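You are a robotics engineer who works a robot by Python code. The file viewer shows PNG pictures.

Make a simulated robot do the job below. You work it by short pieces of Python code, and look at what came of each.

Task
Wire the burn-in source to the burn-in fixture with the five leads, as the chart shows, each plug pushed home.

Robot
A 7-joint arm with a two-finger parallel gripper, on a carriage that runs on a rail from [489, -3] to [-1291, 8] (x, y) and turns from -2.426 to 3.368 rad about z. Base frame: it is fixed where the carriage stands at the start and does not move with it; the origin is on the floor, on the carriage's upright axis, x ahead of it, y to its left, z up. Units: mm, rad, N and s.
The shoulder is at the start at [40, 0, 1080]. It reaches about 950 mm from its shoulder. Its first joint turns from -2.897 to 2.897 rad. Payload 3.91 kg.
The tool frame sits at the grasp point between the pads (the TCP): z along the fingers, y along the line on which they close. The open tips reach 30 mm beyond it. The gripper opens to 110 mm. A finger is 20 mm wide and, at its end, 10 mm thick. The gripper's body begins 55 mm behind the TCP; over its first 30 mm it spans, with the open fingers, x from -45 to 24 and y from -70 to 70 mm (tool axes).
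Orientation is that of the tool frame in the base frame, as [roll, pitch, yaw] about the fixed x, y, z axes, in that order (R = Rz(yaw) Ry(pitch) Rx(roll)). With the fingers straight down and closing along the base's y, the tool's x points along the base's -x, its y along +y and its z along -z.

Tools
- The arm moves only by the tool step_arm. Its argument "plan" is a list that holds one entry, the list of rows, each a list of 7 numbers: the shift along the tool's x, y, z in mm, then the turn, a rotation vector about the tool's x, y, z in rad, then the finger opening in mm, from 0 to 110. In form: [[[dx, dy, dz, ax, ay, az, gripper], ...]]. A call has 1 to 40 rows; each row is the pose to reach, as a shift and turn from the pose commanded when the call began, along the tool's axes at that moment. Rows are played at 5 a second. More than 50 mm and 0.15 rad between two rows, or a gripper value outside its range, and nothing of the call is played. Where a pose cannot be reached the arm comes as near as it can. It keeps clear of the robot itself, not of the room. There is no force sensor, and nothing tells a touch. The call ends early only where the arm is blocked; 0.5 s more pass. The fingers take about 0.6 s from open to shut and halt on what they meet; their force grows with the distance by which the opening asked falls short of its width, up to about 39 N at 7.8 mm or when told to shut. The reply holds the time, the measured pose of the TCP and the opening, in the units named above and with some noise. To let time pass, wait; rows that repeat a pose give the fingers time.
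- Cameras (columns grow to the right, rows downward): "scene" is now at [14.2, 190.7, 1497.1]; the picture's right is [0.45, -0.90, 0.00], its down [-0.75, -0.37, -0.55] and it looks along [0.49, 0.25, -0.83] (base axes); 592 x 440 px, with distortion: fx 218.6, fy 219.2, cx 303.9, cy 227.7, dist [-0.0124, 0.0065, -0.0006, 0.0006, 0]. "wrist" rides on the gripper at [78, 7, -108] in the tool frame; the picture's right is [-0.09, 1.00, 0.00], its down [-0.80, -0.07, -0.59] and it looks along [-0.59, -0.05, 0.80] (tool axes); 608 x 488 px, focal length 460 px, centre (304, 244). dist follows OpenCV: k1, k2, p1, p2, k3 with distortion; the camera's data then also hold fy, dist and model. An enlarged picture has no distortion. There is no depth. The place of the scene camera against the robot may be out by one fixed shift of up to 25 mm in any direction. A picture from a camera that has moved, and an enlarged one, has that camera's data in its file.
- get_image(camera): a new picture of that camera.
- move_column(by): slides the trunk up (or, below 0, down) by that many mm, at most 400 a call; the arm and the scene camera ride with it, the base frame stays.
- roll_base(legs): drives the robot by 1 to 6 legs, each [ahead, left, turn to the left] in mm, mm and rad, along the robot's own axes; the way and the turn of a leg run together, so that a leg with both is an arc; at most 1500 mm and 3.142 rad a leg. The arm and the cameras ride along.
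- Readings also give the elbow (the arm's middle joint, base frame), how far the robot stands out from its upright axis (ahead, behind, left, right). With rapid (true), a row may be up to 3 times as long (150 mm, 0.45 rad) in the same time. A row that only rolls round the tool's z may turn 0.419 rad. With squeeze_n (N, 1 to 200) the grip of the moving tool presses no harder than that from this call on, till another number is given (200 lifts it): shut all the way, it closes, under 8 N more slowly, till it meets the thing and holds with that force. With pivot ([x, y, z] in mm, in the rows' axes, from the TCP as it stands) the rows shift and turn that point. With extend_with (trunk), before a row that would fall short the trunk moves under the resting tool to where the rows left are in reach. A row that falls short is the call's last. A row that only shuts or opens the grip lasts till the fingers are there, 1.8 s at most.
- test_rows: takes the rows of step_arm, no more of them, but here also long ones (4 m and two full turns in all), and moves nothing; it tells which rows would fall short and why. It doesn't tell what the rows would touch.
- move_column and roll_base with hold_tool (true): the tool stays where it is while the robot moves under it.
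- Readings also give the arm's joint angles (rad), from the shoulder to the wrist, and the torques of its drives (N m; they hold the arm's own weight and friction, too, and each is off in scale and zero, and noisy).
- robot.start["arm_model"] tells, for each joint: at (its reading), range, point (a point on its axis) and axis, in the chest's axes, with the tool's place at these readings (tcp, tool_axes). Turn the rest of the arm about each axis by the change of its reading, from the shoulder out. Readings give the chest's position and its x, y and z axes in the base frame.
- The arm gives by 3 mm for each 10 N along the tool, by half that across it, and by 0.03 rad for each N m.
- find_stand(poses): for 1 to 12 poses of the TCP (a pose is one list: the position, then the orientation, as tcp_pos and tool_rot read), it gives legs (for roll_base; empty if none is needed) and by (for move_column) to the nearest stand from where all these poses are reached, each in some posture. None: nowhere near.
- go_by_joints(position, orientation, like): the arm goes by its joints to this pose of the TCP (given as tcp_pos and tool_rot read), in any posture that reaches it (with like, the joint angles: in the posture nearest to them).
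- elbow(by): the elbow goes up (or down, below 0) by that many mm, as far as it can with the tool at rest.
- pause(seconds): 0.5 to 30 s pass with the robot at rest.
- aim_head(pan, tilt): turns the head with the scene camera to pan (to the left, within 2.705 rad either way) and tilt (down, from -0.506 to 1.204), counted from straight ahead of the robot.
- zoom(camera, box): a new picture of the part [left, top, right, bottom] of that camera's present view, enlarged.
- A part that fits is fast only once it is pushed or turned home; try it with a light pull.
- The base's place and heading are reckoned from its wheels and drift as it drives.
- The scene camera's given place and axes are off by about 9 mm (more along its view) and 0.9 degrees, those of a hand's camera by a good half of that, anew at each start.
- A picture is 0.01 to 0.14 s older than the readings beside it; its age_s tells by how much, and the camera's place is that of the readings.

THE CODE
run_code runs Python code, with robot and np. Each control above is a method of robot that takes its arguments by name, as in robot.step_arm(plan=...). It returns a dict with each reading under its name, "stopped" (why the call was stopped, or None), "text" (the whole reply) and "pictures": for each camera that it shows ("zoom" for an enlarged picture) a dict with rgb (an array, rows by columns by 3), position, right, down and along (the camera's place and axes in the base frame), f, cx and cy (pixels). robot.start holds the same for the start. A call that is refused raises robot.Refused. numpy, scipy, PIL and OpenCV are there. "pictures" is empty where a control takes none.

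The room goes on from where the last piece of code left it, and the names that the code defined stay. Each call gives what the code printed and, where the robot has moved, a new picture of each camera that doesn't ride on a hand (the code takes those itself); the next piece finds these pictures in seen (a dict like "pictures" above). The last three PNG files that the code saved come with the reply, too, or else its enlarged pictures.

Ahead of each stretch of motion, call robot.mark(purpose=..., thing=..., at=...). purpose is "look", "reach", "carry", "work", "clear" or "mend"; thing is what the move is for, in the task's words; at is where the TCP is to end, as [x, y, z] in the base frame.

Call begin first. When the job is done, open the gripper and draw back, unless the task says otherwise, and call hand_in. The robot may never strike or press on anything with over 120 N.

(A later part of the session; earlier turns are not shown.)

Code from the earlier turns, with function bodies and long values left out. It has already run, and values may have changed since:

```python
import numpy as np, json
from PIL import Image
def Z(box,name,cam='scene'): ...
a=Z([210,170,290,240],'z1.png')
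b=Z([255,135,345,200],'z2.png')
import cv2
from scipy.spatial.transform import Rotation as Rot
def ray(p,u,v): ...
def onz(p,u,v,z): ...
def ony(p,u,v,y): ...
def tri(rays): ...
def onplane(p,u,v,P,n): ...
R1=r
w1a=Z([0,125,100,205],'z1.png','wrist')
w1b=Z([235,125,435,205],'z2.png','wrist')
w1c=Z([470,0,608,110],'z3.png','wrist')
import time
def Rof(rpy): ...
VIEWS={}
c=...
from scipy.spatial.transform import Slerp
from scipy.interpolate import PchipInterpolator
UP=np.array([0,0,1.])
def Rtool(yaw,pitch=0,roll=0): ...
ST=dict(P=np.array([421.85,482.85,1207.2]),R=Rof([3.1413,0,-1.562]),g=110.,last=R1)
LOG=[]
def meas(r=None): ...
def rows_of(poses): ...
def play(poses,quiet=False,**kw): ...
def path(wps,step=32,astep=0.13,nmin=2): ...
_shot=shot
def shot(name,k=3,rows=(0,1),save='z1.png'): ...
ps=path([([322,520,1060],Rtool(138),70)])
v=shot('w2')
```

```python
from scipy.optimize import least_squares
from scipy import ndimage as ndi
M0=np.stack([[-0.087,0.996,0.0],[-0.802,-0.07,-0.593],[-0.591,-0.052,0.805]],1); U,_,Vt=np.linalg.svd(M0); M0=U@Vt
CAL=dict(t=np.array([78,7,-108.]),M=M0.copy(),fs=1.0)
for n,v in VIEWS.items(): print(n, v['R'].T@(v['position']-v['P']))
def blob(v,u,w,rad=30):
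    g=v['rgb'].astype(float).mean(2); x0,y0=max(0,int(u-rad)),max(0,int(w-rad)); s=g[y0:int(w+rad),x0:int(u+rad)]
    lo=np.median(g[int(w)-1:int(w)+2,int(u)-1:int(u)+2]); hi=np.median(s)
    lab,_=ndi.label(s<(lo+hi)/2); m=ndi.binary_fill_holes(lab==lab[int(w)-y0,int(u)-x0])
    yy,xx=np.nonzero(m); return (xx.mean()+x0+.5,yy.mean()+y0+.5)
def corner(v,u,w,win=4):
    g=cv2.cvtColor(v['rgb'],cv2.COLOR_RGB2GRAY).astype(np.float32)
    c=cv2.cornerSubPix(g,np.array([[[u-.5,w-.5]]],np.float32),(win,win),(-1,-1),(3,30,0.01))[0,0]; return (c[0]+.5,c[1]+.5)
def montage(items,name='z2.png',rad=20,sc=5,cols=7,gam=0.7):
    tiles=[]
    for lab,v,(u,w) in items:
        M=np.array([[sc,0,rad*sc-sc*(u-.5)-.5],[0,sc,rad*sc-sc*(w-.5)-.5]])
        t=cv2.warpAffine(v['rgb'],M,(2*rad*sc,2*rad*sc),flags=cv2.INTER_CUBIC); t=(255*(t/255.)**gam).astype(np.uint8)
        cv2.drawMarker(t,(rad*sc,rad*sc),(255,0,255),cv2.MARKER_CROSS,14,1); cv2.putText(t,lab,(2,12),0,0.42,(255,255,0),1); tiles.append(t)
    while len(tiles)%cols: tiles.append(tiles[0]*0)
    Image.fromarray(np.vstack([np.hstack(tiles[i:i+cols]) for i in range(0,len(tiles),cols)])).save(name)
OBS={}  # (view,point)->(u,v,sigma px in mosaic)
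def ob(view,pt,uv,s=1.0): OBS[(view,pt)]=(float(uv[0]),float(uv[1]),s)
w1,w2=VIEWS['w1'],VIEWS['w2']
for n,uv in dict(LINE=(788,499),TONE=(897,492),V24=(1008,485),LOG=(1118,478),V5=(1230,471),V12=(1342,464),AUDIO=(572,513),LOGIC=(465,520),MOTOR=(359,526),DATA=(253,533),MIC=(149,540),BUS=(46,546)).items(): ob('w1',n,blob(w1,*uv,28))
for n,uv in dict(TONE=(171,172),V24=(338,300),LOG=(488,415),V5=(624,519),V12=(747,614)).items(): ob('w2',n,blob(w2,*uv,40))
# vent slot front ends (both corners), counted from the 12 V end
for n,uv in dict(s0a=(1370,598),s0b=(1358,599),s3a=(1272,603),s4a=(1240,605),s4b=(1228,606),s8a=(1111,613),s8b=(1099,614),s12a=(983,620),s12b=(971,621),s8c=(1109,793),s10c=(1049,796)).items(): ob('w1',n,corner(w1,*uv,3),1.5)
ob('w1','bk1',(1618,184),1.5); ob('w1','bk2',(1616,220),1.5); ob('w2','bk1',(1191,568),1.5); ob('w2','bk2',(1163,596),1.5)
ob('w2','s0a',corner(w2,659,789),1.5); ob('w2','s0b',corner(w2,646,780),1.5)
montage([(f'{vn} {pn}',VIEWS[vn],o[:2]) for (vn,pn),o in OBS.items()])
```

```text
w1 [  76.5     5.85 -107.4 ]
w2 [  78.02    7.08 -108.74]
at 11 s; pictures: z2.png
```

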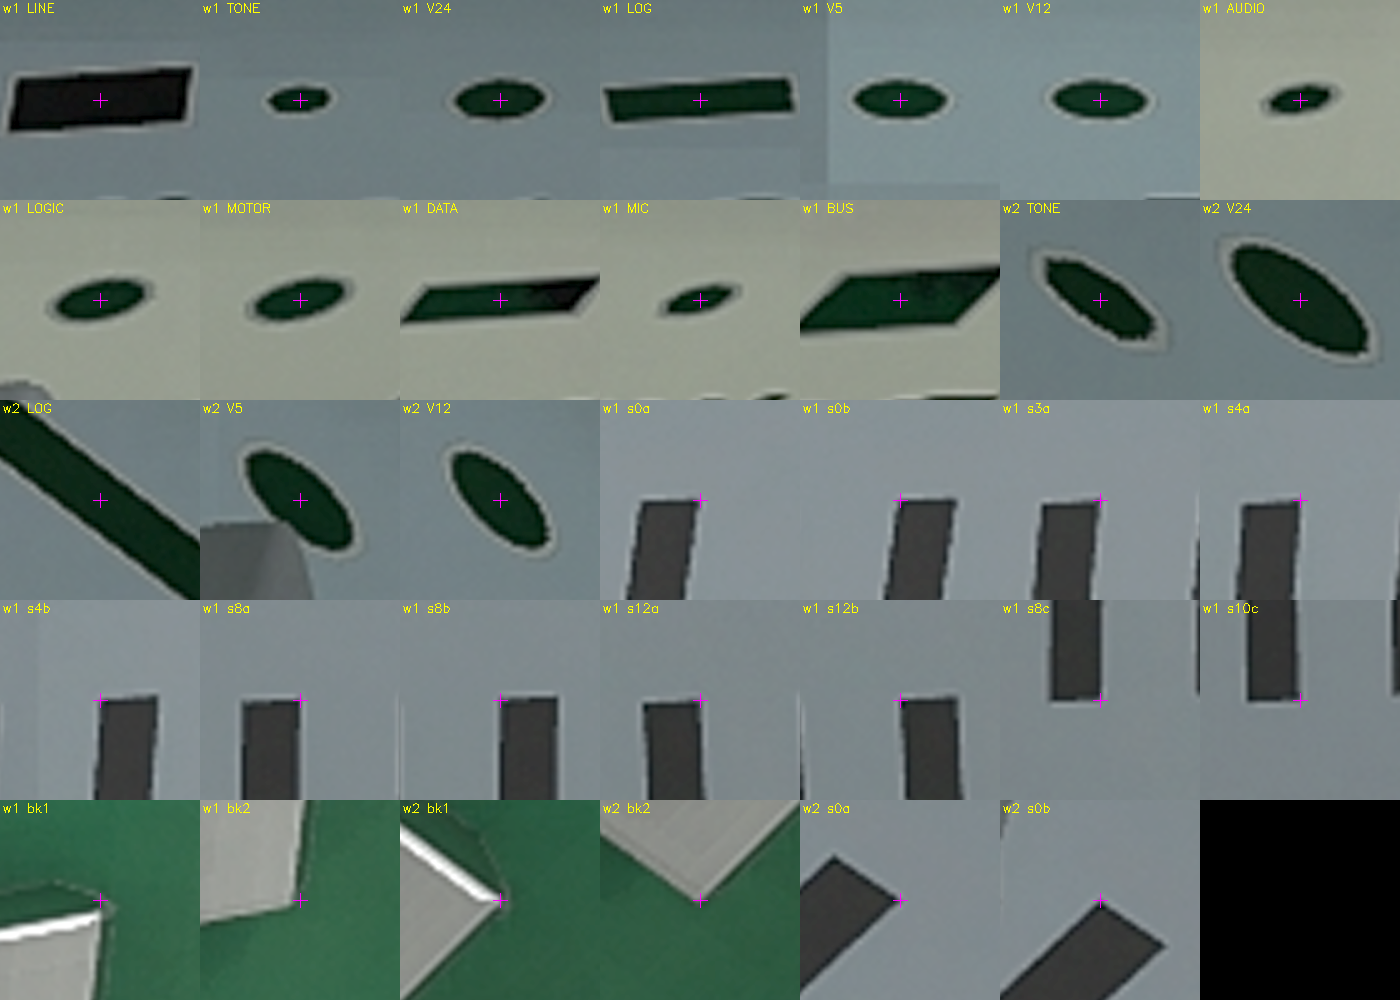

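```python
ob('w1','bk1',(1618,186.5),1.5); ob('w1','bk2',(1615,220.5),1.5)
PTS={}; DV={}
def campose(v,cal=None,dv=None):
    cal=cal or CAL
    P,R=v['P'],v['R']
    if dv is None: dv=DV.get(v.get('name'),np.zeros(6))
    R=Rot.from_rotvec(dv[3:]*1e-3).as_matrix()@R; P=P+dv[:3]
    return P+R@cal['t'],R@cal['M'],v['f']*cal['fs']
def proj(v,X,cal=None,dv=None):
    o,M,f=campose(v,cal,dv); c=(np.asarray(X,float)-o)@M
    return np.stack([v['cx']+f*c[...,0]/c[...,2],v['cy']+f*c[...,1]/c[...,2]],-1)
def vray(v,u,w):
    o,M,f=campose(v); d=M@np.array([(u-v['cx'])/f,(w-v['cy'])/f,1]); return o,d/np.linalg.norm(d)
def vz(v,u,w,z):
    o,d=vray(v,u,w); return o+d*(z-o[2])/d[2]
def vy(v,u,w,y):
    o,d=vray(v,u,w); return o+d*(y-o[1])/d[1]
for n,v in VIEWS.items(): v['name']=n
for pn in sorted({p for _,p in OBS}):
    rs=[vray(VIEWS[vn],*o[:2]) for (vn,p),o in OBS.items() if p==pn]
    if len(rs)>1: print(pn,*tri(rs))
zt_=tri([vray(w1,*OBS[('w1','s0a')][:2]),vray(w2,*OBS[('w2','s0a')][:2])])[0][2]
for (vn,p),o in OBS.items():
    if vn=='w1' and p[0]=='s': print(p,proj(w2,vz(w1,o[0],o[1],zt_)))
print(w2['cR'].T@(w2['position']-w2['cP']))
```

```text
LOG [357.81 636.37 847.65] [1.51, 1.51]
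TONE [438.91 630.49 857.82] [1.52, 1.52]
V12 [248.48 682.31 760.42] [0.14, 0.14]
V24 [398.83 632.27 854.98] [1.53, 1.53]
V5 [309.78 654.19 813.82] [1.25, 1.25]
bk1 [191.11 548.69 834.87] [1.62, 1.62]
bk2 [187.16 561.43 829.74] [1.72, 1.72]
s0a [266.62 680.55 874.2 ] [0.25, 0.25]
s0b [271.34 679.7  875.22] [0.1, 0.1]
s0a [657.95 788.43]
s0b [645.94 779.45]
s3a [548.31 713.14]
s4a [509.4 686.6]
s4b [495.12 677.27]
s8a [343.95 574.44]
s8b [328.23 563.54]
s12a [158.42 447.9 ]
s12b [140.61 435.86]
s8c [178.79 777.56]
s10c [ 94.3 728.2]
[  78.05    6.29 -109.2 ]
at 11 s; pictures: none, as the robot has not moved
```

```python
for n,uv in dict(s8a=(331,566),s8b=(316,556),s12a=(136,433),s12b=(119,422),s8c=(160,777),s10c=(70,726)).items(): ob('w2',n,corner(w2,*uv),1.5)
ps=path([([222,556,945],Rtool(186),38)])
r=play(ps)
w3=shot('w3'); w3['name']='w3'
print(w3['R'].T@(w3['position']-w3['P']), w3['cR'].T@(w3['position']-w3['cP']))
```

```text
t 13.2 tcp [221.3 556.3 943.9] err [-0.7  0.3 -1.1] rot err(mrad) [-3.78  1.62 -1.72] open 42.2 q [-0.161, 0.714, 0.367, 1.585, -0.3, 0.904, -1.033] tq [0.66, -22.28, 2.76, -8.09, -0.01, -0.15, -0.15]
shot w3 7.3 s
[  78.22    6.99 -108.33] [  77.76    6.36 -107.1 ]
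at 13 s; pictures: scene, z1.png
```

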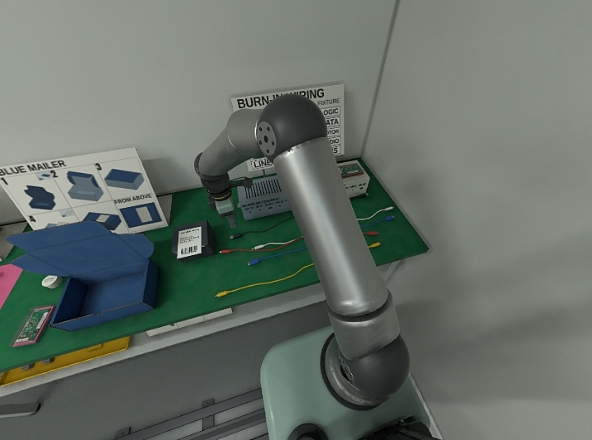

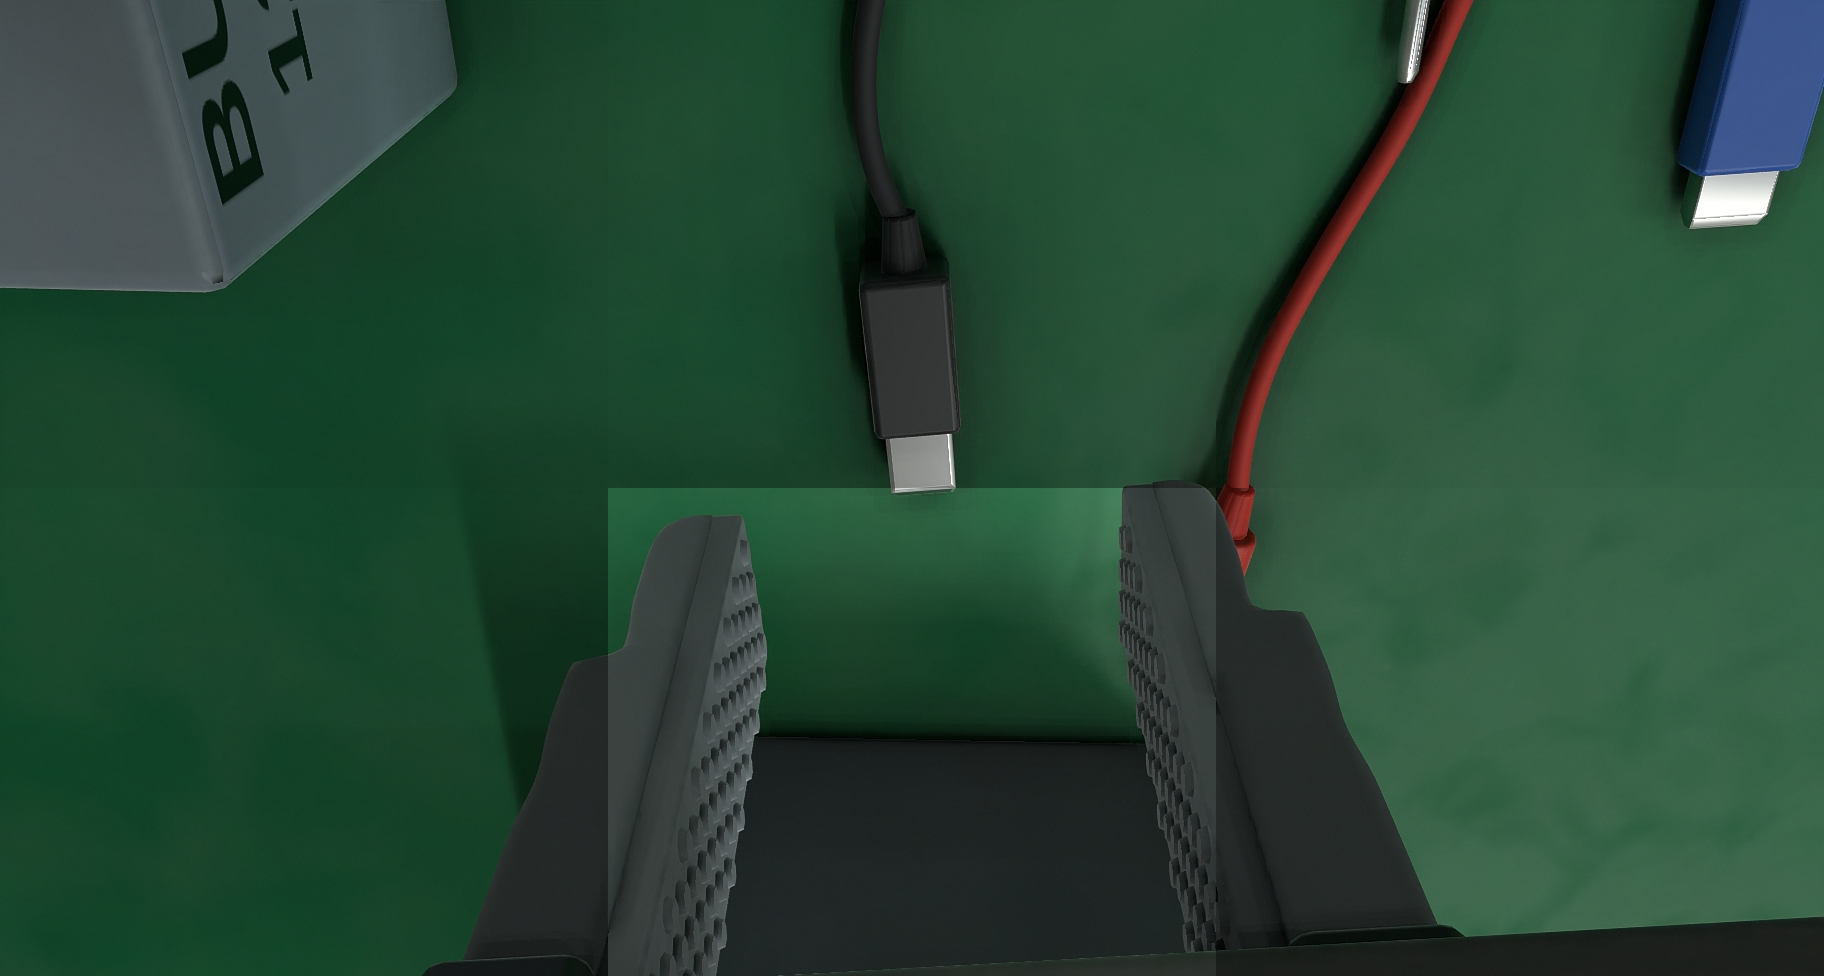

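```python
S3=seen['scene']
s3a=Z([335,155,435,270],'z3.png')
ob('w3','bk1',(955,487),2); ob('w3','bk2',(893,491),2)
ob('w2','B1',corner(w2,797,767),1.5); ob('w3','B1',corner(w3,223,205),2)
ob('w2','B2',corner(w2,800,745),1.5); ob('w3','B2',corner(w3,264,177),2)
ob('w2','one1',(788,679),2); ob('w3','one1',(313,78),2)
ob('w2','wtip',(1221,217),3); ob('w3','wtip',(1408,79),4)
ob('w2','bl1',(1428,96),3); ob('w3','bl1',(1703,174),3)
ob('w2','bl2',(1470,53),3); ob('w3','bl2',(1779,170),3)
ob('w2','cor',(816,794),2); ob('w3','cor',(218,281),3)
ob('w2','bk3',(1163,548),2); ob('w3','bk3',(950,433),2); ob('w1','bk3',(1584,191),2)
ob('w2','bk4',(1137,578),2); ob('w3','bk4',(887,438),2); ob('w1','bk4',(1583,226),2)
montage([(f'{vn} {pn}',VIEWS[vn],o[:2]) for (vn,pn),o in OBS.items() if pn[:2] in('bk','B1','B2','on','wt','bl','co')])
```

```text
at 13 s; pictures: z3.png, z2.png
```

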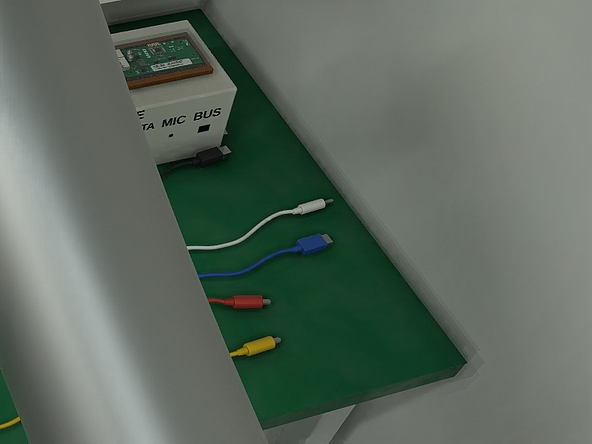

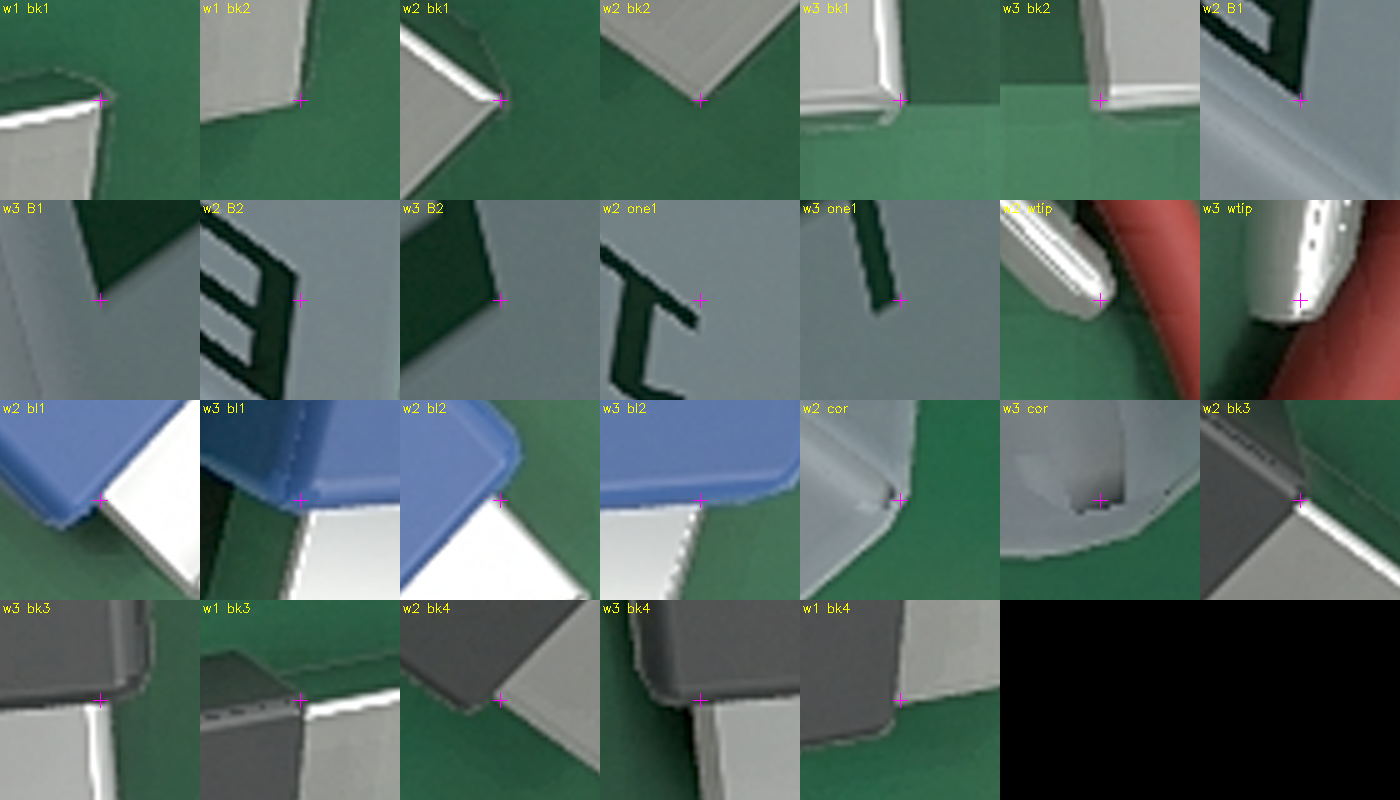

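```python
for k in list(OBS):
    if k[1] in('bk3','bk4','bl1','bl2'): del OBS[k]
ob('w2','B2',(799.5,740.5),1.5); ob('w2','one1',(788,683),2); ob('w3','one1',(312.5,79),2); ob('w2','cor',(814,794),2); ob('w3','cor',(219,283),3)
SRC=['V12','V5','LOG','V24','TONE','LINE']; FIX=['AUDIO','LOGIC','MOTOR','DATA','MIC','BUS']
SPOSE=(0.6,1.5)
EXTRA=[]
def BA(verbose=True):
    vs=sorted({v for v,_ in OBS}); cnt={}
    for v,p in OBS: cnt[p]=cnt.get(p,0)+1
    ps=sorted(p for p in cnt if cnt[p]>1 or p in SRC+FIX)
    X0=[]
    for p in ps:
        if p not in PTS:
            rs=[vray(VIEWS[vn],*o[:2]) for (vn,q),o in OBS.items() if q==p]
            if p in SRC+FIX: o,d=rs[0]; PTS[p]=o+d*(870-o[2])/d[2]
            else: PTS[p]=tri(rs)[0]
        X0.append(PTS[p])
    x0=np.concatenate([CAL['t'],Rot.from_matrix(M0.T@CAL['M']).as_rotvec()*1e3,[(CAL['fs']-1)*1e3],np.concatenate([DV.get(v,np.zeros(6)) for v in vs]),np.concatenate(X0)])
    ol=[(k,o) for k,o in OBS.items() if k[1] in ps]
    byv={v:([ps.index(k[1]) for k,o in ol if k[0]==v],np.array([o for k,o in ol if k[0]==v]),[k for k,o in ol if k[0]==v]) for v in vs}
    def un(x):
        cal=dict(t=x[:3],M=M0@Rot.from_rotvec(x[3:6]*1e-3).as_matrix(),fs=1+x[6]*1e-3)
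        dv=x[7:7+6*len(vs)].reshape(-1,6); X=x[7+6*len(vs):].reshape(-1,3); return cal,dv,X
    def res(x):
        cal,dv,X=un(x); D=dict(zip(ps,X)); r=[]
        for i,v in enumerate(vs):
            ix,o,_=byv[v]
            if len(ix): r.append(((proj(VIEWS[v],X[ix],cal,dv[i])-o[:,:2])/o[:,2:3]).ravel())
        r+=[(x[:3]-[78,7,-108])/3.5,x[3:6]/9,[x[6]/3],(dv[:,:3]/SPOSE[0]).ravel(),(dv[:,3:]/SPOSE[1]).ravel()]
        for G in (SRC,FIX):
            A=np.array([D[p] for p in G]); r+=[(np.diff(A,2,axis=0)/0.05).ravel(),[(A[-1,2]-A[0,2])/0.3]]
        r.append([(D['AUDIO'][2]-D['LINE'][2])/1.5])
        u=D['LINE']-D['V12']; n=np.cross(u,UP); n/=np.linalg.norm(n)
        r.append([np.dot(D[p]-D['V12'],n)/0.2 for p in ps if p in('B1','B2','one1') or p.startswith('S_')])
        u=D['BUS']-D['AUDIO']; n=np.cross(u,UP); n/=np.linalg.norm(n)
        r.append([np.dot(D[p]-D['AUDIO'],n)/0.2 for p in ps if p.startswith('F_')])
        zz=np.array([D[p][2] for p in ps if p[0]=='s' and p[1].isdigit()]); r.append((zz-zz.mean())/0.2)
        for f in EXTRA: r.append(f(D,cal))
        return np.concatenate([np.ravel(a) for a in r])
    s=least_squares(res,x0,loss='soft_l1',f_scale=2.0)
    cal,dv,X=un(s.x); CAL.update(cal); DV.update(dict(zip(vs,dv))); PTS.update(dict(zip(ps,X)))
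    sd=np.sqrt(np.diag(np.linalg.pinv(s.jac.T@s.jac)))
    print('cost',round(s.cost,1),'n',len(s.fun)-len(s.x),'t',cal['t'],'+-',sd[:3],'rot',s.x[3:6],'+-',sd[3:6],'fs',round(cal['fs'],4))
    SD=dict(zip(ps,sd[7+6*len(vs):].reshape(-1,3)))
    for i,v in enumerate(vs):
        ix,o,ks=byv[v]
        if len(ix):
            e=proj(VIEWS[v],X[ix])-o[:,:2]
            if verbose: print(v,'dv',dv[i],'rms',np.sqrt((e**2).mean()).round(2),[(k[1],ee.round(1).tolist()) for k,ee,oo in zip(ks,e,o) if np.abs(ee).max()>2.5*oo[2]])
    return SD
SD=BA()
for p in SD: print(p,PTS[p],SD[p])
# finger tip corners from the known openings
def tray(v,u,w):
    d=CAL['M']@np.array([(u-v['cx'])/(v['f']*CAL['fs']),(w-v['cy'])/(v['f']*CAL['fs']),1]); return CAL['t'].copy(),d/np.linalg.norm(d)
for nm,sg,uv1,uv2 in (('Lnear',-1,(455,536),(623,524)),('Lfar',-1,(497,670),(655,662)),('Rnear',1,(1425,464),(1247,477)),('Rfar',1,(1406,607),(1237,629))):
    o1,d1=tray(w1,*uv1); o2,d2=tray(w2,*uv2)
    print(nm,*tri([(o1-[0,sg*55,0],d1),(o2-[0,sg*35,0],d2)]))
```

```text
cost 2.1 n 55 t [  81.46    5.71 -108.05] +- [1.68 2.01 3.5 ] rot [-3.37 -1.81 -7.63] +- [3.48 6.1  7.14] fs 1.0
w1 dv [ 0.11 -0.08 -0.09 -0.09 -0.51 -0.13] rms 0.18 []
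w2 dv [-0.24 -0.07  0.08 -0.19  0.43  0.41] rms 0.17 []
w3 dv [ 0.13  0.15  0.01  0.05  0.04 -0.13] rms 0.26 []
AUDIO [562.34 629.86 858.9 ] [2.51 3.25 4.97]
B1 [260.32 629.99 905.47] [2.24 2.35 4.38]
B2 [260.38 629.98 894.35] [2.24 2.35 4.5 ]
BUS [763.11 629.9  858.9 ] [3.65 4.59 4.98]
DATA [682.8  629.88 858.9 ] [3.14 4.01 4.98]
LINE [482.04 629.87 858.9 ] [2.18 2.73 4.74]
LOG [361.79 629.92 858.89] [2.   2.33 4.73]
LOGIC [602.5  629.86 858.9 ] [2.7  3.48 4.97]
MIC [722.96 629.89 858.9 ] [3.39 4.29 4.98]
MOTOR [642.65 629.87 858.9 ] [2.91 3.74 4.98]
TONE [441.95 629.88 858.9 ] [2.06 2.55 4.74]
V12 [281.63 629.97 858.89] [2.19 2.31 4.73]
V24 [401.87 629.9  858.89] [2.   2.42 4.74]
V5 [321.71 629.95 858.89] [2.07 2.29 4.73]
bk1 [189.19 549.92 823.74] [1.79 1.56 4.13]
bk2 [188.18 561.2  824.23] [1.9  1.61 4.2 ]
cor [253.07 631.45 907.91] [2.84 3.33 6.01]
one1 [266.17 629.98 875.12] [2.2  2.33 4.72]
s0a [281.45 655.59 908.88] [2.46 2.74 4.65]
s0b [285.42 655.49 908.88] [2.44 2.74 4.65]
s10c [391.93 735.84 908.89] [2.84 3.4  4.65]
s12a [413.8  655.59 908.88] [2.23 2.81 4.65]
s12b [417.75 655.53 908.88] [2.23 2.82 4.65]
s8a [369.62 655.6  908.88] [2.23 2.74 4.65]
s8b [373.6  655.54 908.88] [2.22 2.74 4.65]
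s8c [369.86 735.83 908.89] [2.84 3.4  4.65]
wtip [258.27 482.64 820.6 ] [1.24 1.26 4.38]
Lnear [ 8.1  -0.   35.46] [0.0, 0.0]
Lfar [-10.69   0.2   34.85] [0.15, 0.15]
Rnear [ 8.01  2.17 36.27] [0.02, 0.02]
Rfar [-9.2   1.22 32.29] [0.65, 0.65]
at 13 s; pictures: none, as the robot has not moved
```

```python
print('bottom edge',vy(w1,730,454,629.9),vy(w1,1385,412,629.9),vy(w1,660,459,629.9),vy(w1,200,485,629.9),vy(w2,800,566,630),vy(w2,300,169,630),vy(w3,451,30,630))
print('fixture top',vy(w1,620,578,630),vy(w1,20,617,630))
for z in (826,828):
    C=[vz(w3,u,w,z) for u,w in ((861,288),(949,282),(959,431),(876,437))]; print(z,*C,np.mean(C,0),np.linalg.norm(C[0]-C[1]),np.linalg.norm(C[1]-C[2]))
    C=[vz(w1,u,w,z) for u,w in ((1502,205),(1584,192),(1582,232),(1502,246))]; print(z,*C,np.mean(C,0))
    C=[vz(w1,u,w,z) for u,w in ((11,474),(74,461),(93,494),(30,505))]; print('R',z,*C,np.mean(C,0))
print('cable',*[vz(w1,u,w,817)[:2] for u,w in ((110,472),(150,472),(200,453),(260,408),(340,382),(600,396),(780,392),(1000,306),(1250,217),(1410,245))])
print('white',*[vz(w1,u,w,817)[:2] for u,w in ((0,141),(220,171),(520,165),(640,104),(900,12))])
z=Z([270,60,370,180],'z1.png','wrist')
```

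```text
bottom edge [508.36 629.9  816.67] [255.84 629.9  817.54] [536.02 629.9  817.04] [723.23 629.9  813.12] [267.67 630.   816.02] [428.11 630.   817.3 ] [261.54 630.   817.64]
fixture top [535.5  630.   909.08] [745.04 630.   910.58]
826 [225.92 566.88 826.  ] [227.22 552.45 826.  ] [201.06 549.73 826.  ] [199.61 564.28 826.  ] [213.45 558.34 826.  ] 14.49015203873945 26.30202039883951
826 [228.44 552.57 826.  ] [201.41 550.21 826.  ] [199.23 563.78 826.  ] [225.94 566.66 826.  ] [213.75 558.3  826.  ]
R 826 [787.2  614.26 826.  ] [760.25 610.65 826.  ] [758.91 624.86 826.  ] [785.87 627.77 826.  ] [773.06 619.39 826.  ]
828 [226.6  566.82 828.  ] [227.89 552.51 828.  ] [201.96 549.82 828.  ] [200.53 564.24 828.  ] [214.25 558.35 828.  ] 14.361814262997418 26.06906612848519
828 [229.21 551.96 828.  ] [202.29 549.6  828.  ] [200.12 563.11 828.  ] [226.72 565.99 828.  ] [214.59 557.66 828.  ]
R 828 [785.68 613.39 828.  ] [758.85 609.8  828.  ] [757.51 623.95 828.  ] [784.37 626.85 828.  ] [771.6 618.5 828. ]
cable [754.36 620.11] [738.52 621.23] [715.62 614.68] [685.45 598.07] [651.4  590.01] [554.12 602.52] [485.46 605.78] [400.94 578.61] [312.28 553.19] [254.99 567.02]
white [740.1  497.05] [668.44 512.06] [564.21 517.57] [519.16 501.19] [429.8  479.84]
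at 13 s; pictures: z1.png
```

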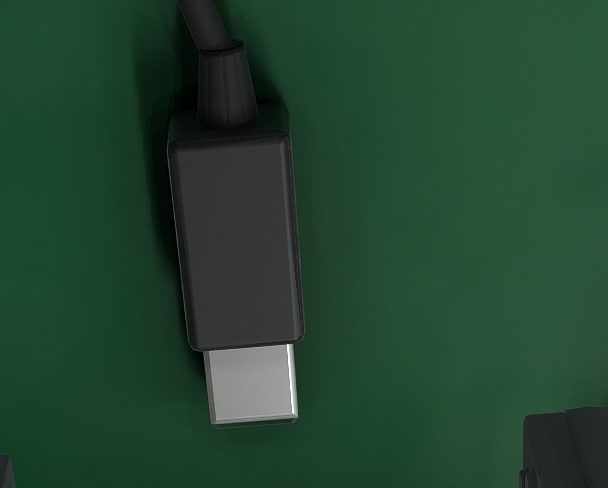

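```python
def ty(v,u,w,y):
    o,d=tray(v,u,w); return o+d*(y-o[1])/d[1]
print('pad edge far',[ty(w2,u,w,-35) for u,w in ((655,662),(620,800),(572,960))],'near',[ty(w2,u,w,-35) for u,w in ((623,524),(540,720),(440,960))])
ZT=814.5; TIP=35.5
_path=path
def path(wps,**kw):
    """as before, but the opening changes in steps of 4 mm or more"""
    ps=_path(wps,**kw); out=[]; g=ST['g']; gf=ps[-1][2]
    for i,(P,R,gg) in enumerate(ps):
        if abs(gg-g)>=4: g=gg if abs(gg-gf)>=4 else gf
        out.append((P,R,g))
    out[-1]=ps[-1]
    return out
def grasp_pose(C,yaw,pitch=0,back=1.5,clear=2.5):
    R=Rtool(yaw,pitch); f=np.array([np.cos(np.radians(yaw)),np.sin(np.radians(yaw)),0]); ph=np.radians(pitch)
    tip=np.array([C[0],C[1],ZT+clear+9.5*np.sin(abs(ph))])-f*back
    return tip-R@np.array([-1,0.8,TIP]),R
P,R=grasp_pose([213.6,558.3],185.8); print(P)
robot.mark(purpose='reach',thing='black lead, source-end plug',at=P.tolist())
r=play(path([(P+[0,0,30],R,38),(P,R,38)],step=22))
w4=shot('w4'); w4['name']='w4'
```

```text
pad edge far [array([-11.26, -35.  ,  35.46]), array([-12.21, -35.  ,   9.5 ]), array([-11.37, -35.  , -15.51])] near [array([  8.1 , -35.  ,  35.45]), array([ 10.02, -35.  ,  -5.95]), array([ 11.27, -35.  , -37.35])]
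[216.01 559.35 852.5 ]
t 14.8 tcp [216.2 559.3 851.5] err [ 0.19 -0.05 -1.  ] rot err(mrad) [-3.78  1.62  1.77] open 38.3 q [-0.204, 0.874, 0.316, 1.576, -0.353, 0.75, -0.991] tq [0.18, -24.12, 2.24, -6.77, -0.11, -0.16, -0.08]
shot w4 7.5 s
at 15 s; pictures: scene, z1.png
```

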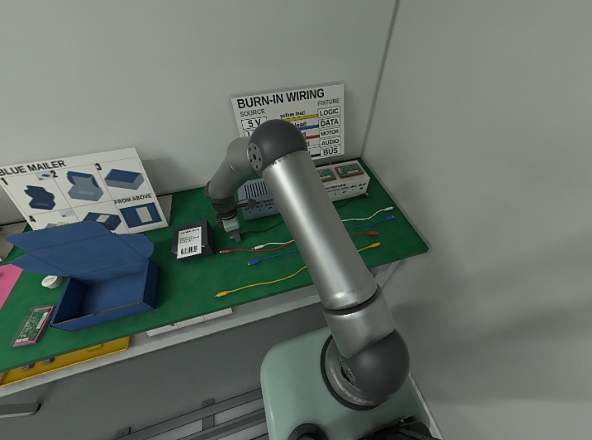

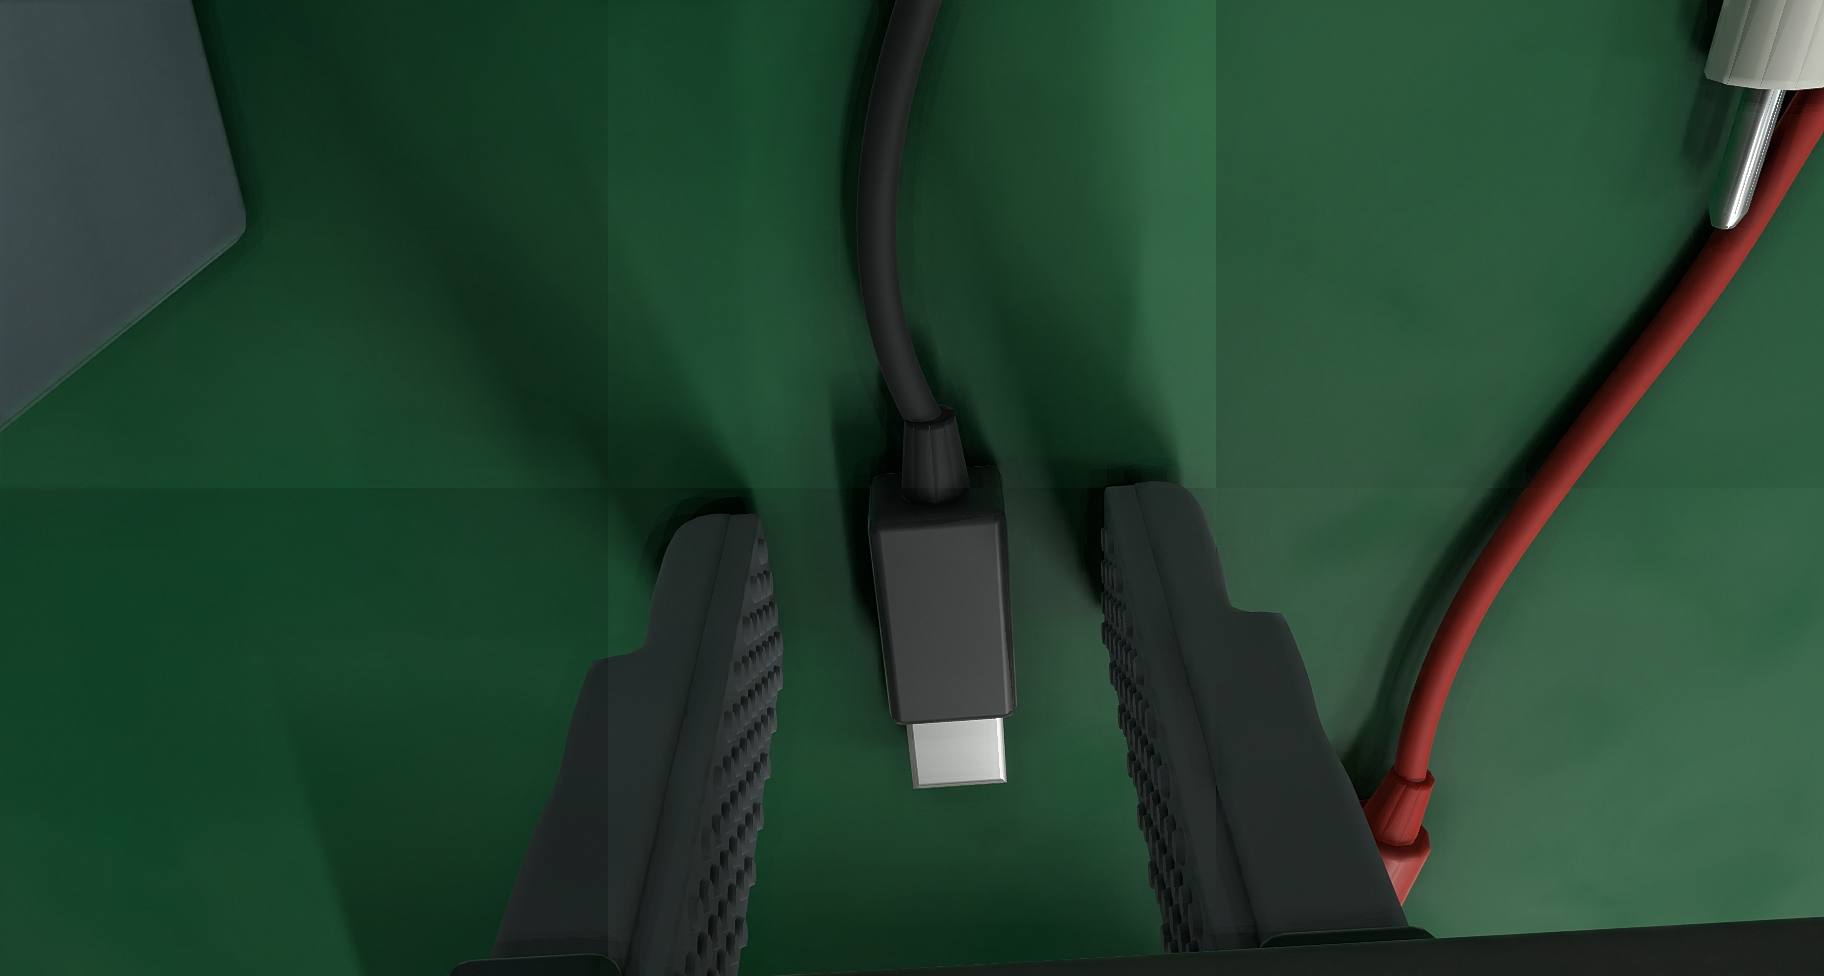

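```python
ob('w4','bk1',(1005,778),2.5); ob('w4','bk2',(914,785),2.5); ob('w4','wtip',(1726,223),5)
for n,u3,u4 in (('bt1',(865,289),(876,529)),('bt2',(945,283),(1001,519)),('bt3',(955,427),(1012,708)),('bt4',(879,433),(895,717))):
    ob('w3',n,u3,2.5); ob('w4',n,u4,3)
SD=BA()
for p in ('bk1','bk2','bt1','bt2','bt3','bt4','wtip','LINE'): print(p,PTS[p],'tool',w4['R'].T@(PTS[p]-w4['P']))
print('rear bottom',vz(w4,875,477,814.5),vz(w4,998,466,814.5),'box foot',vy(w4,215,92,630))
robot.mark(purpose='reach',thing='black lead, source-end plug',at=ST['P'].tolist())
r=play([(ST['P'],ST['R'],0)])
z4=Z([250,120,380,280],'z2.png','wrist')
```

```text
cost 3.7 n 65 t [  81.46    4.53 -108.04] +- [1.65 1.87 3.5 ] rot [-3.07 -0.04 -6.59] +- [3.39 5.87 6.97] fs 1.0001
w1 dv [ 0.2  -0.03 -0.06 -0.02 -0.82 -0.07] rms 0.18 []
w2 dv [-0.31 -0.23  0.01 -0.35  0.48  0.43] rms 0.17 []
w3 dv [ 0.33 -0.24 -0.1  -0.21 -0.02 -0.2 ] rms 0.57 []
w4 dv [-0.21  0.54  0.15  0.06  0.04  0.02] rms 0.61 []
bk1 [189.12 550.17 823.11] tool [-27.82   6.2   28.46]
bk2 [187.97 561.55 823.36] tool [-27.79  -5.24  28.18]
bt1 [226.47 566.51 827.44] tool [11.   -6.2  24.02]
bt2 [227.51 553.23 826.65] tool [10.67  7.12 24.85]
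bt3 [202.1  550.46 826.06] tool [-14.88   7.26  25.49]
bt4 [200.78 564.1  826.4 ] tool [-14.79  -6.45  25.1 ]
wtip [258.21 482.75 819.8 ] tool [33.98 80.35 31.92]
LINE [482.63 630.59 857.44] tool [272.34 -43.49  -6.64]
rear bottom [226.21 566.92 814.5 ] [227.89 552.86 814.5 ] box foot [266.56 630.   817.43]
t 15.4 tcp [216.4 559.6 851.7] err [ 0.39  0.25 -0.8 ] rot err(mrad) [-3.78  1.62  1.77] open 14.1 q [-0.202, 0.873, 0.316, 1.58, -0.354, 0.749, -0.991] tq [0.48, -23.35, 2.58, -7.39, -0.02, 0.0, -0.13]
at 15 s; pictures: scene, z2.png
```

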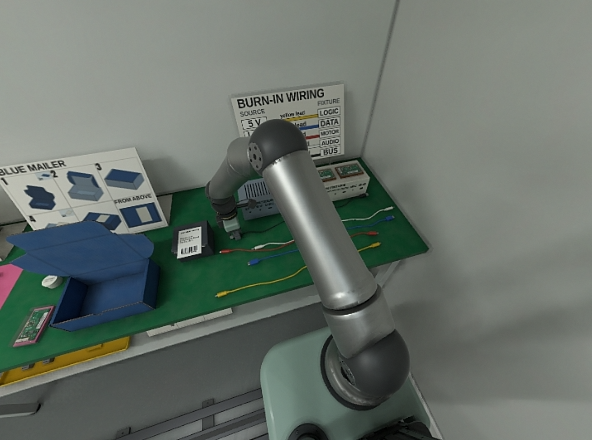

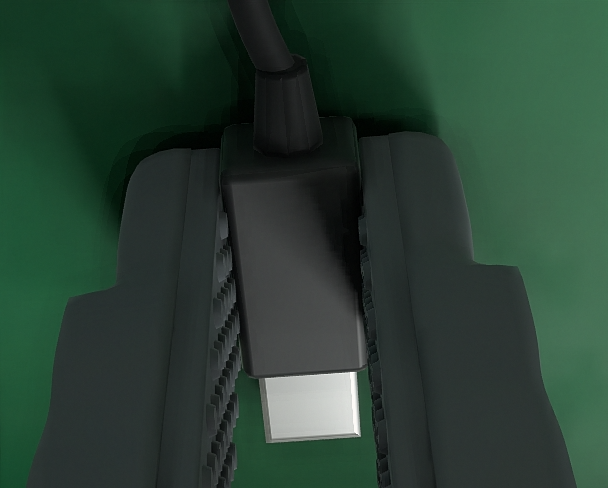

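```python
tip=np.array([-28.5,0.5,31]); Ri=Rtool(90)
def ins_pose(sock,gap,tip,R=None):
    R=Ri if R is None else R
    return np.array(sock)-np.array([0,gap,0])-R@tip
Pt=ins_pose(PTS['LINE'],22,tip); print(Pt)
robot.mark(purpose='carry',thing='black lead plug to source LINE',at=ins_pose(PTS['LINE'],-12,tip).tolist())
P0=ST['P']
ps=path([(P0+[3,-2,30],Rtool(184),0),([300,548,908],Rtool(150),0),([420,552,905],Rtool(108),0),(Pt,Ri,0)],step=28)
print(len(ps))
r=play(ps)
w5=shot('w5'); w5['name']='w5'
```

```text
[483.13 580.09 888.44]
16
t 19.2 tcp [483.5 580.6 887.8] err [ 0.37  0.51 -0.64] rot err(mrad) [ 2.    0.59 -4.2 ] open 14.1 q [0.016, 0.724, -0.059, 1.703, 0.061, 0.716, -0.098] tq [0.25, -21.45, -0.51, -7.41, -0.11, -0.03, -0.13]
shot w5 7.4 s
at 19 s; pictures: scene, z1.png
```

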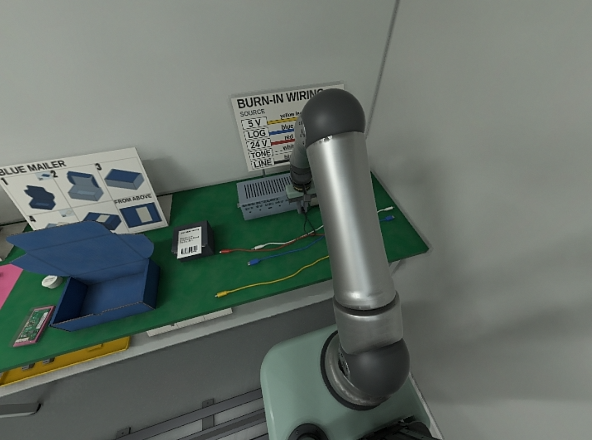

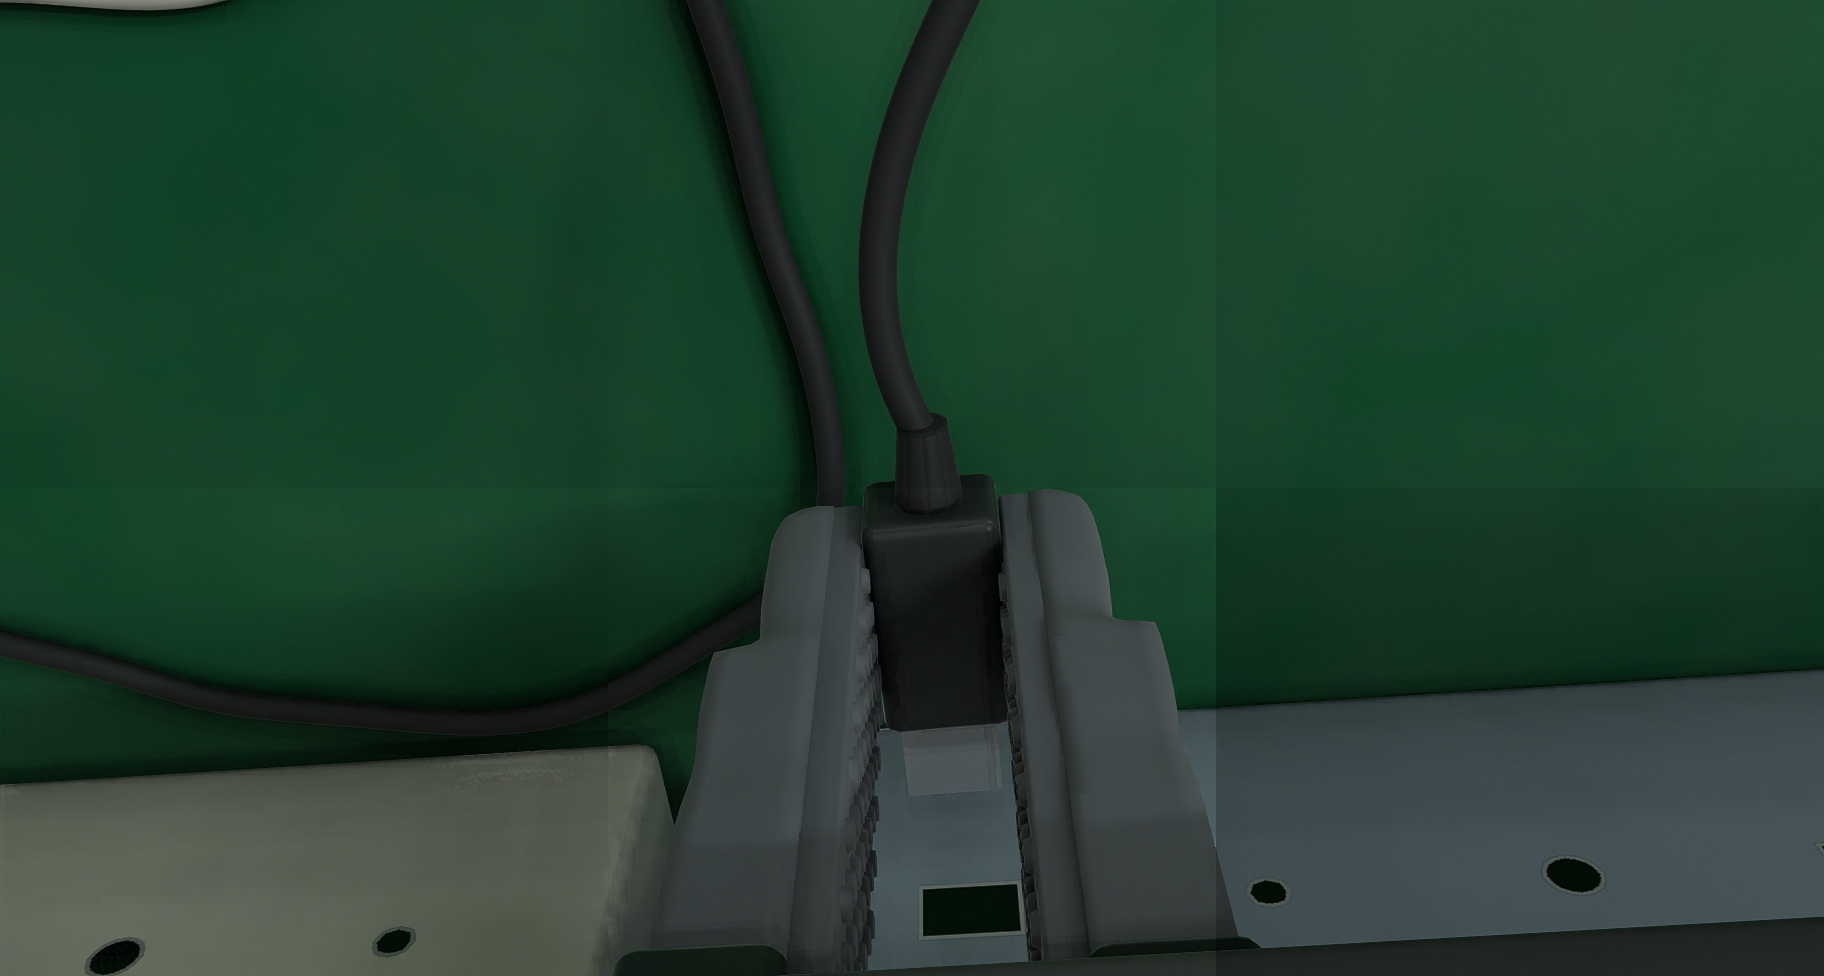

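```python
for n,uv in dict(TONE=(1268,891),V24=(1573,875),LINE=(971,910),AUDIO=(393,941),LOGIC=(114,957)).items(): ob('w5',n,blob(w5,*uv,70),1.0)
SD=BA()
for p in SRC+FIX+['bk1','bk2','bt1','bt2','bt3','bt4']: print(p,PTS[p],SD[p], 'tool4',w4['R'].T@(PTS[p]-w4['P']) if p[0]=='b' else '')
def wz(box,name='z2.png',gam=0.65):
    """enlarged wrist picture as a view; box in mosaic (3x) pixels"""
    p=robot.zoom(camera='wrist',box=[b/3 for b in box])['pictures']['zoom']
    v=dict(p); last=VIEWS[list(VIEWS)[-1]]; v['P'],v['R'],v['name']=last['P'],last['R'],last['name']
    if name:
        im=cv2.resize(p['rgb'],None,fx=2,fy=2,interpolation=cv2.INTER_CUBIC); Image.fromarray((255*(im/255.)**gam).astype(np.uint8)).save(name)
    v['rgb']=cv2.resize(p['rgb'],None,fx=2,fy=2,interpolation=cv2.INTER_CUBIC); v['f']=p['f']*2; v['cx']=p['cx']*2; v['cy']=p['cy']*2
    return v
z5=wz([800,705,1104,949]); print(z5['f'],z5['cx'],z5['cy'])
s5=Z([215,175,345,280],'z3.png')
```

```text
cost 4.8 n 75 t [  81.91    4.95 -108.03] +- [1.26 0.98 3.5 ] rot [-4.39 -0.55 -9.1 ] +- [2.51 3.49 6.09] fs 1.0002
w1 dv [ 0.07  0.07 -0.09  0.18 -0.45 -0.6 ] rms 0.19 []
w2 dv [-0.18 -0.2   0.15 -0.24  0.19  0.49] rms 0.17 []
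w3 dv [ 0.38 -0.33 -0.15 -0.26 -0.02 -0.28] rms 0.57 []
w4 dv [-0.31  0.6   0.23  0.06  0.07  0.01] rms 0.62 []
w5 dv [ 0.04 -0.08 -0.14 -0.05 -0.16  0.58] rms 0.24 []
V12 [282.19 629.76 859.76] [1.54 1.   3.64] tool4 
V5 [322.19 629.8  859.76] [1.51 0.88 3.64] tool4 
LOG [362.18 629.85 859.76] [1.49 0.85 3.64] tool4 
V24 [402.18 629.9  859.77] [1.48 0.93 3.64] tool4 
TONE [442.17 629.95 859.77] [1.48 1.09 3.64] tool4 
LINE [482.15 630.   859.78] [1.5  1.3  3.64] tool4 
AUDIO [562.5  630.12 859.41] [1.59 1.76 3.67] tool4 
LOGIC [602.64 630.21 859.41] [1.62 2.01 3.67] tool4 
MOTOR [642.78 630.29 859.41] [1.66 2.27 3.67] tool4 
DATA [682.91 630.38 859.41] [1.72 2.55 3.68] tool4 
MIC [723.05 630.46 859.4 ] [1.8  2.83 3.68] tool4 
BUS [763.18 630.55 859.4 ] [1.9  3.12 3.68] tool4 
bk1 [189.58 549.97 823.62] [1.23 1.31 3.77] tool4 [-27.38   6.45  27.96]
bk2 [188.43 561.33 823.9 ] [1.34 1.33 3.81] tool4 [-27.36  -4.97  27.63]
bt1 [226.83 566.32 827.9 ] [1.85 1.14 4.94] tool4 [11.34 -5.97 23.56]
bt2 [227.88 553.07 827.08] [1.79 1.15 4.95] tool4 [11.03  7.31 24.42]
bt3 [202.52 550.26 826.49] [1.91 1.28 4.52] tool4 [-14.48   7.49  25.06]
bt4 [201.19 563.88 826.87] [1.97 1.28 4.51] tool4 [-14.41  -6.19  24.64]
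5527.8 447.8 108.0
at 19 s; pictures: z2.png, z3.png
```

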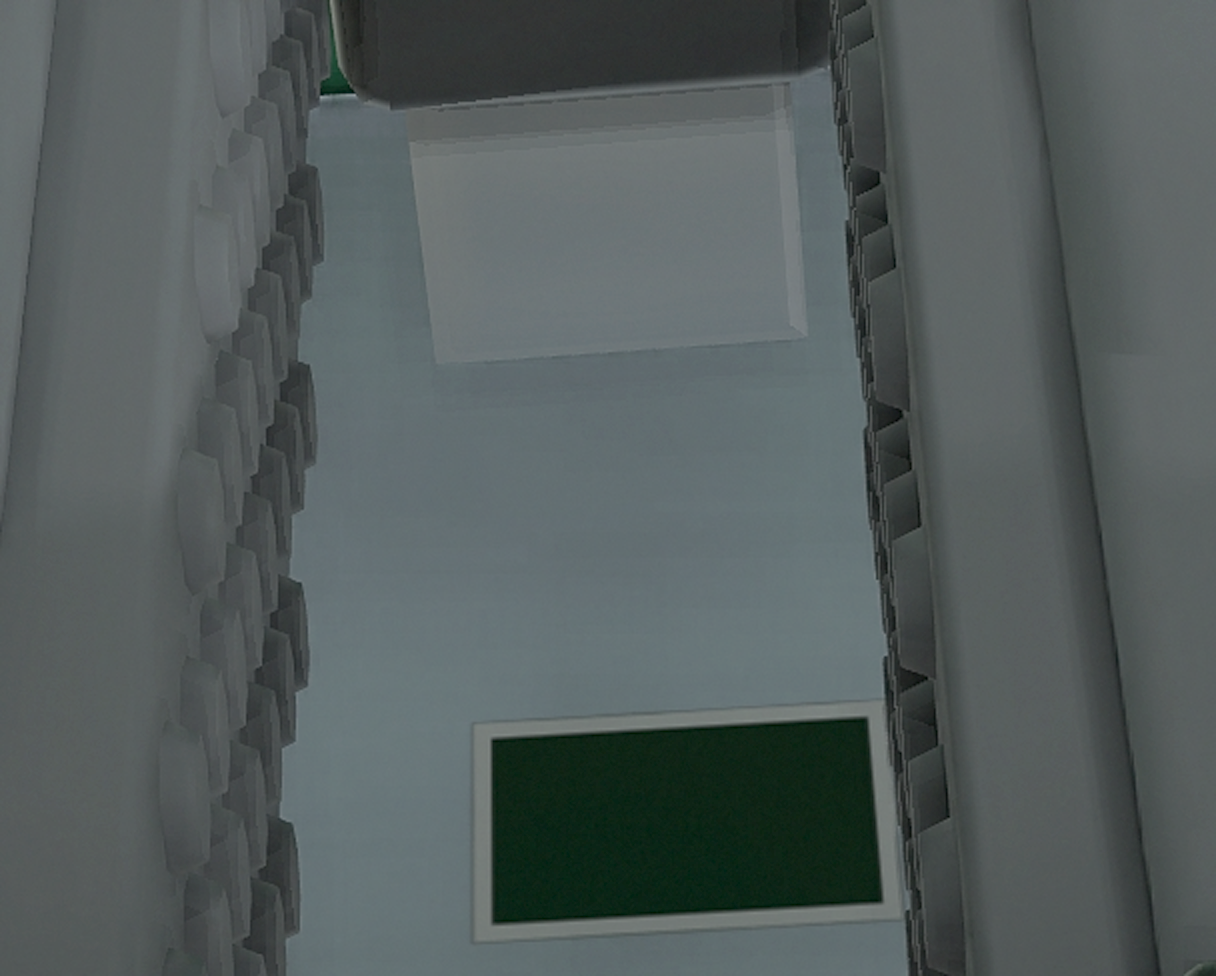

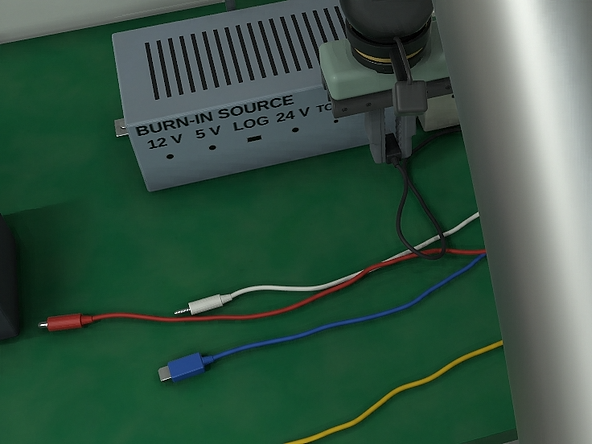

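```python
C=[vy(z5,u,w,630) for u,w in ((491,738),(867,716),(882,902),(493,924))]; print('socket',*C,np.mean(C,0))
C=[vy(z5,u,w,630) for u,w in ((472,723),(886,700),(901,918),(473,943))]; print('rim',*C)
def tz(v,u,w,z):
    o,d=tray(v,u,w); return o+d*(z-o[2])/d[2]
def tx(v,u,w,x):
    o,d=tray(v,u,w); return o+d*(x-o[0])/d[0]
for z in (26,27,28): print(z,tz(z5,437,364,z),tz(z5,806,336,z))
def crop(v,box,sc=3,gam=0.5):
    t=cv2.resize(v['rgb'][box[1]:box[3],box[0]:box[2]],None,fx=sc,fy=sc,interpolation=cv2.INTER_CUBIC); return (255*(t/255.)**gam).astype(np.uint8)
Image.fromarray(np.hstack([crop(w4,(840,400,1040,810)),crop(w5,(840,400,1040,810))])).save('z1.png')
print(w4['position'],z4['position'],w4['cams'][0]['age_s'],z4['age_s'])
```

```text
socket [488.68 630.   855.19] [475.66 630.   855.18] [475.66 630.   864.17] [488.62 630.   864.18] [482.16 630.   859.68]
rim [489.34 630.   854.38] [474.97 630.   854.43] [475.08 630.   864.96] [489.28 630.   865.01]
26 [-27.29  -4.98  26.  ] [-27.03   6.57  26.  ]
27 [-28.1   -5.06  27.  ] [-27.84   6.58  27.  ]
28 [-28.92  -5.13  28.  ] [-28.66   6.59  28.  ]
[296.2 561.7 958.8] [296.4 560.  960.2] 0.096 0.096
at 19 s; pictures: z1.png
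```

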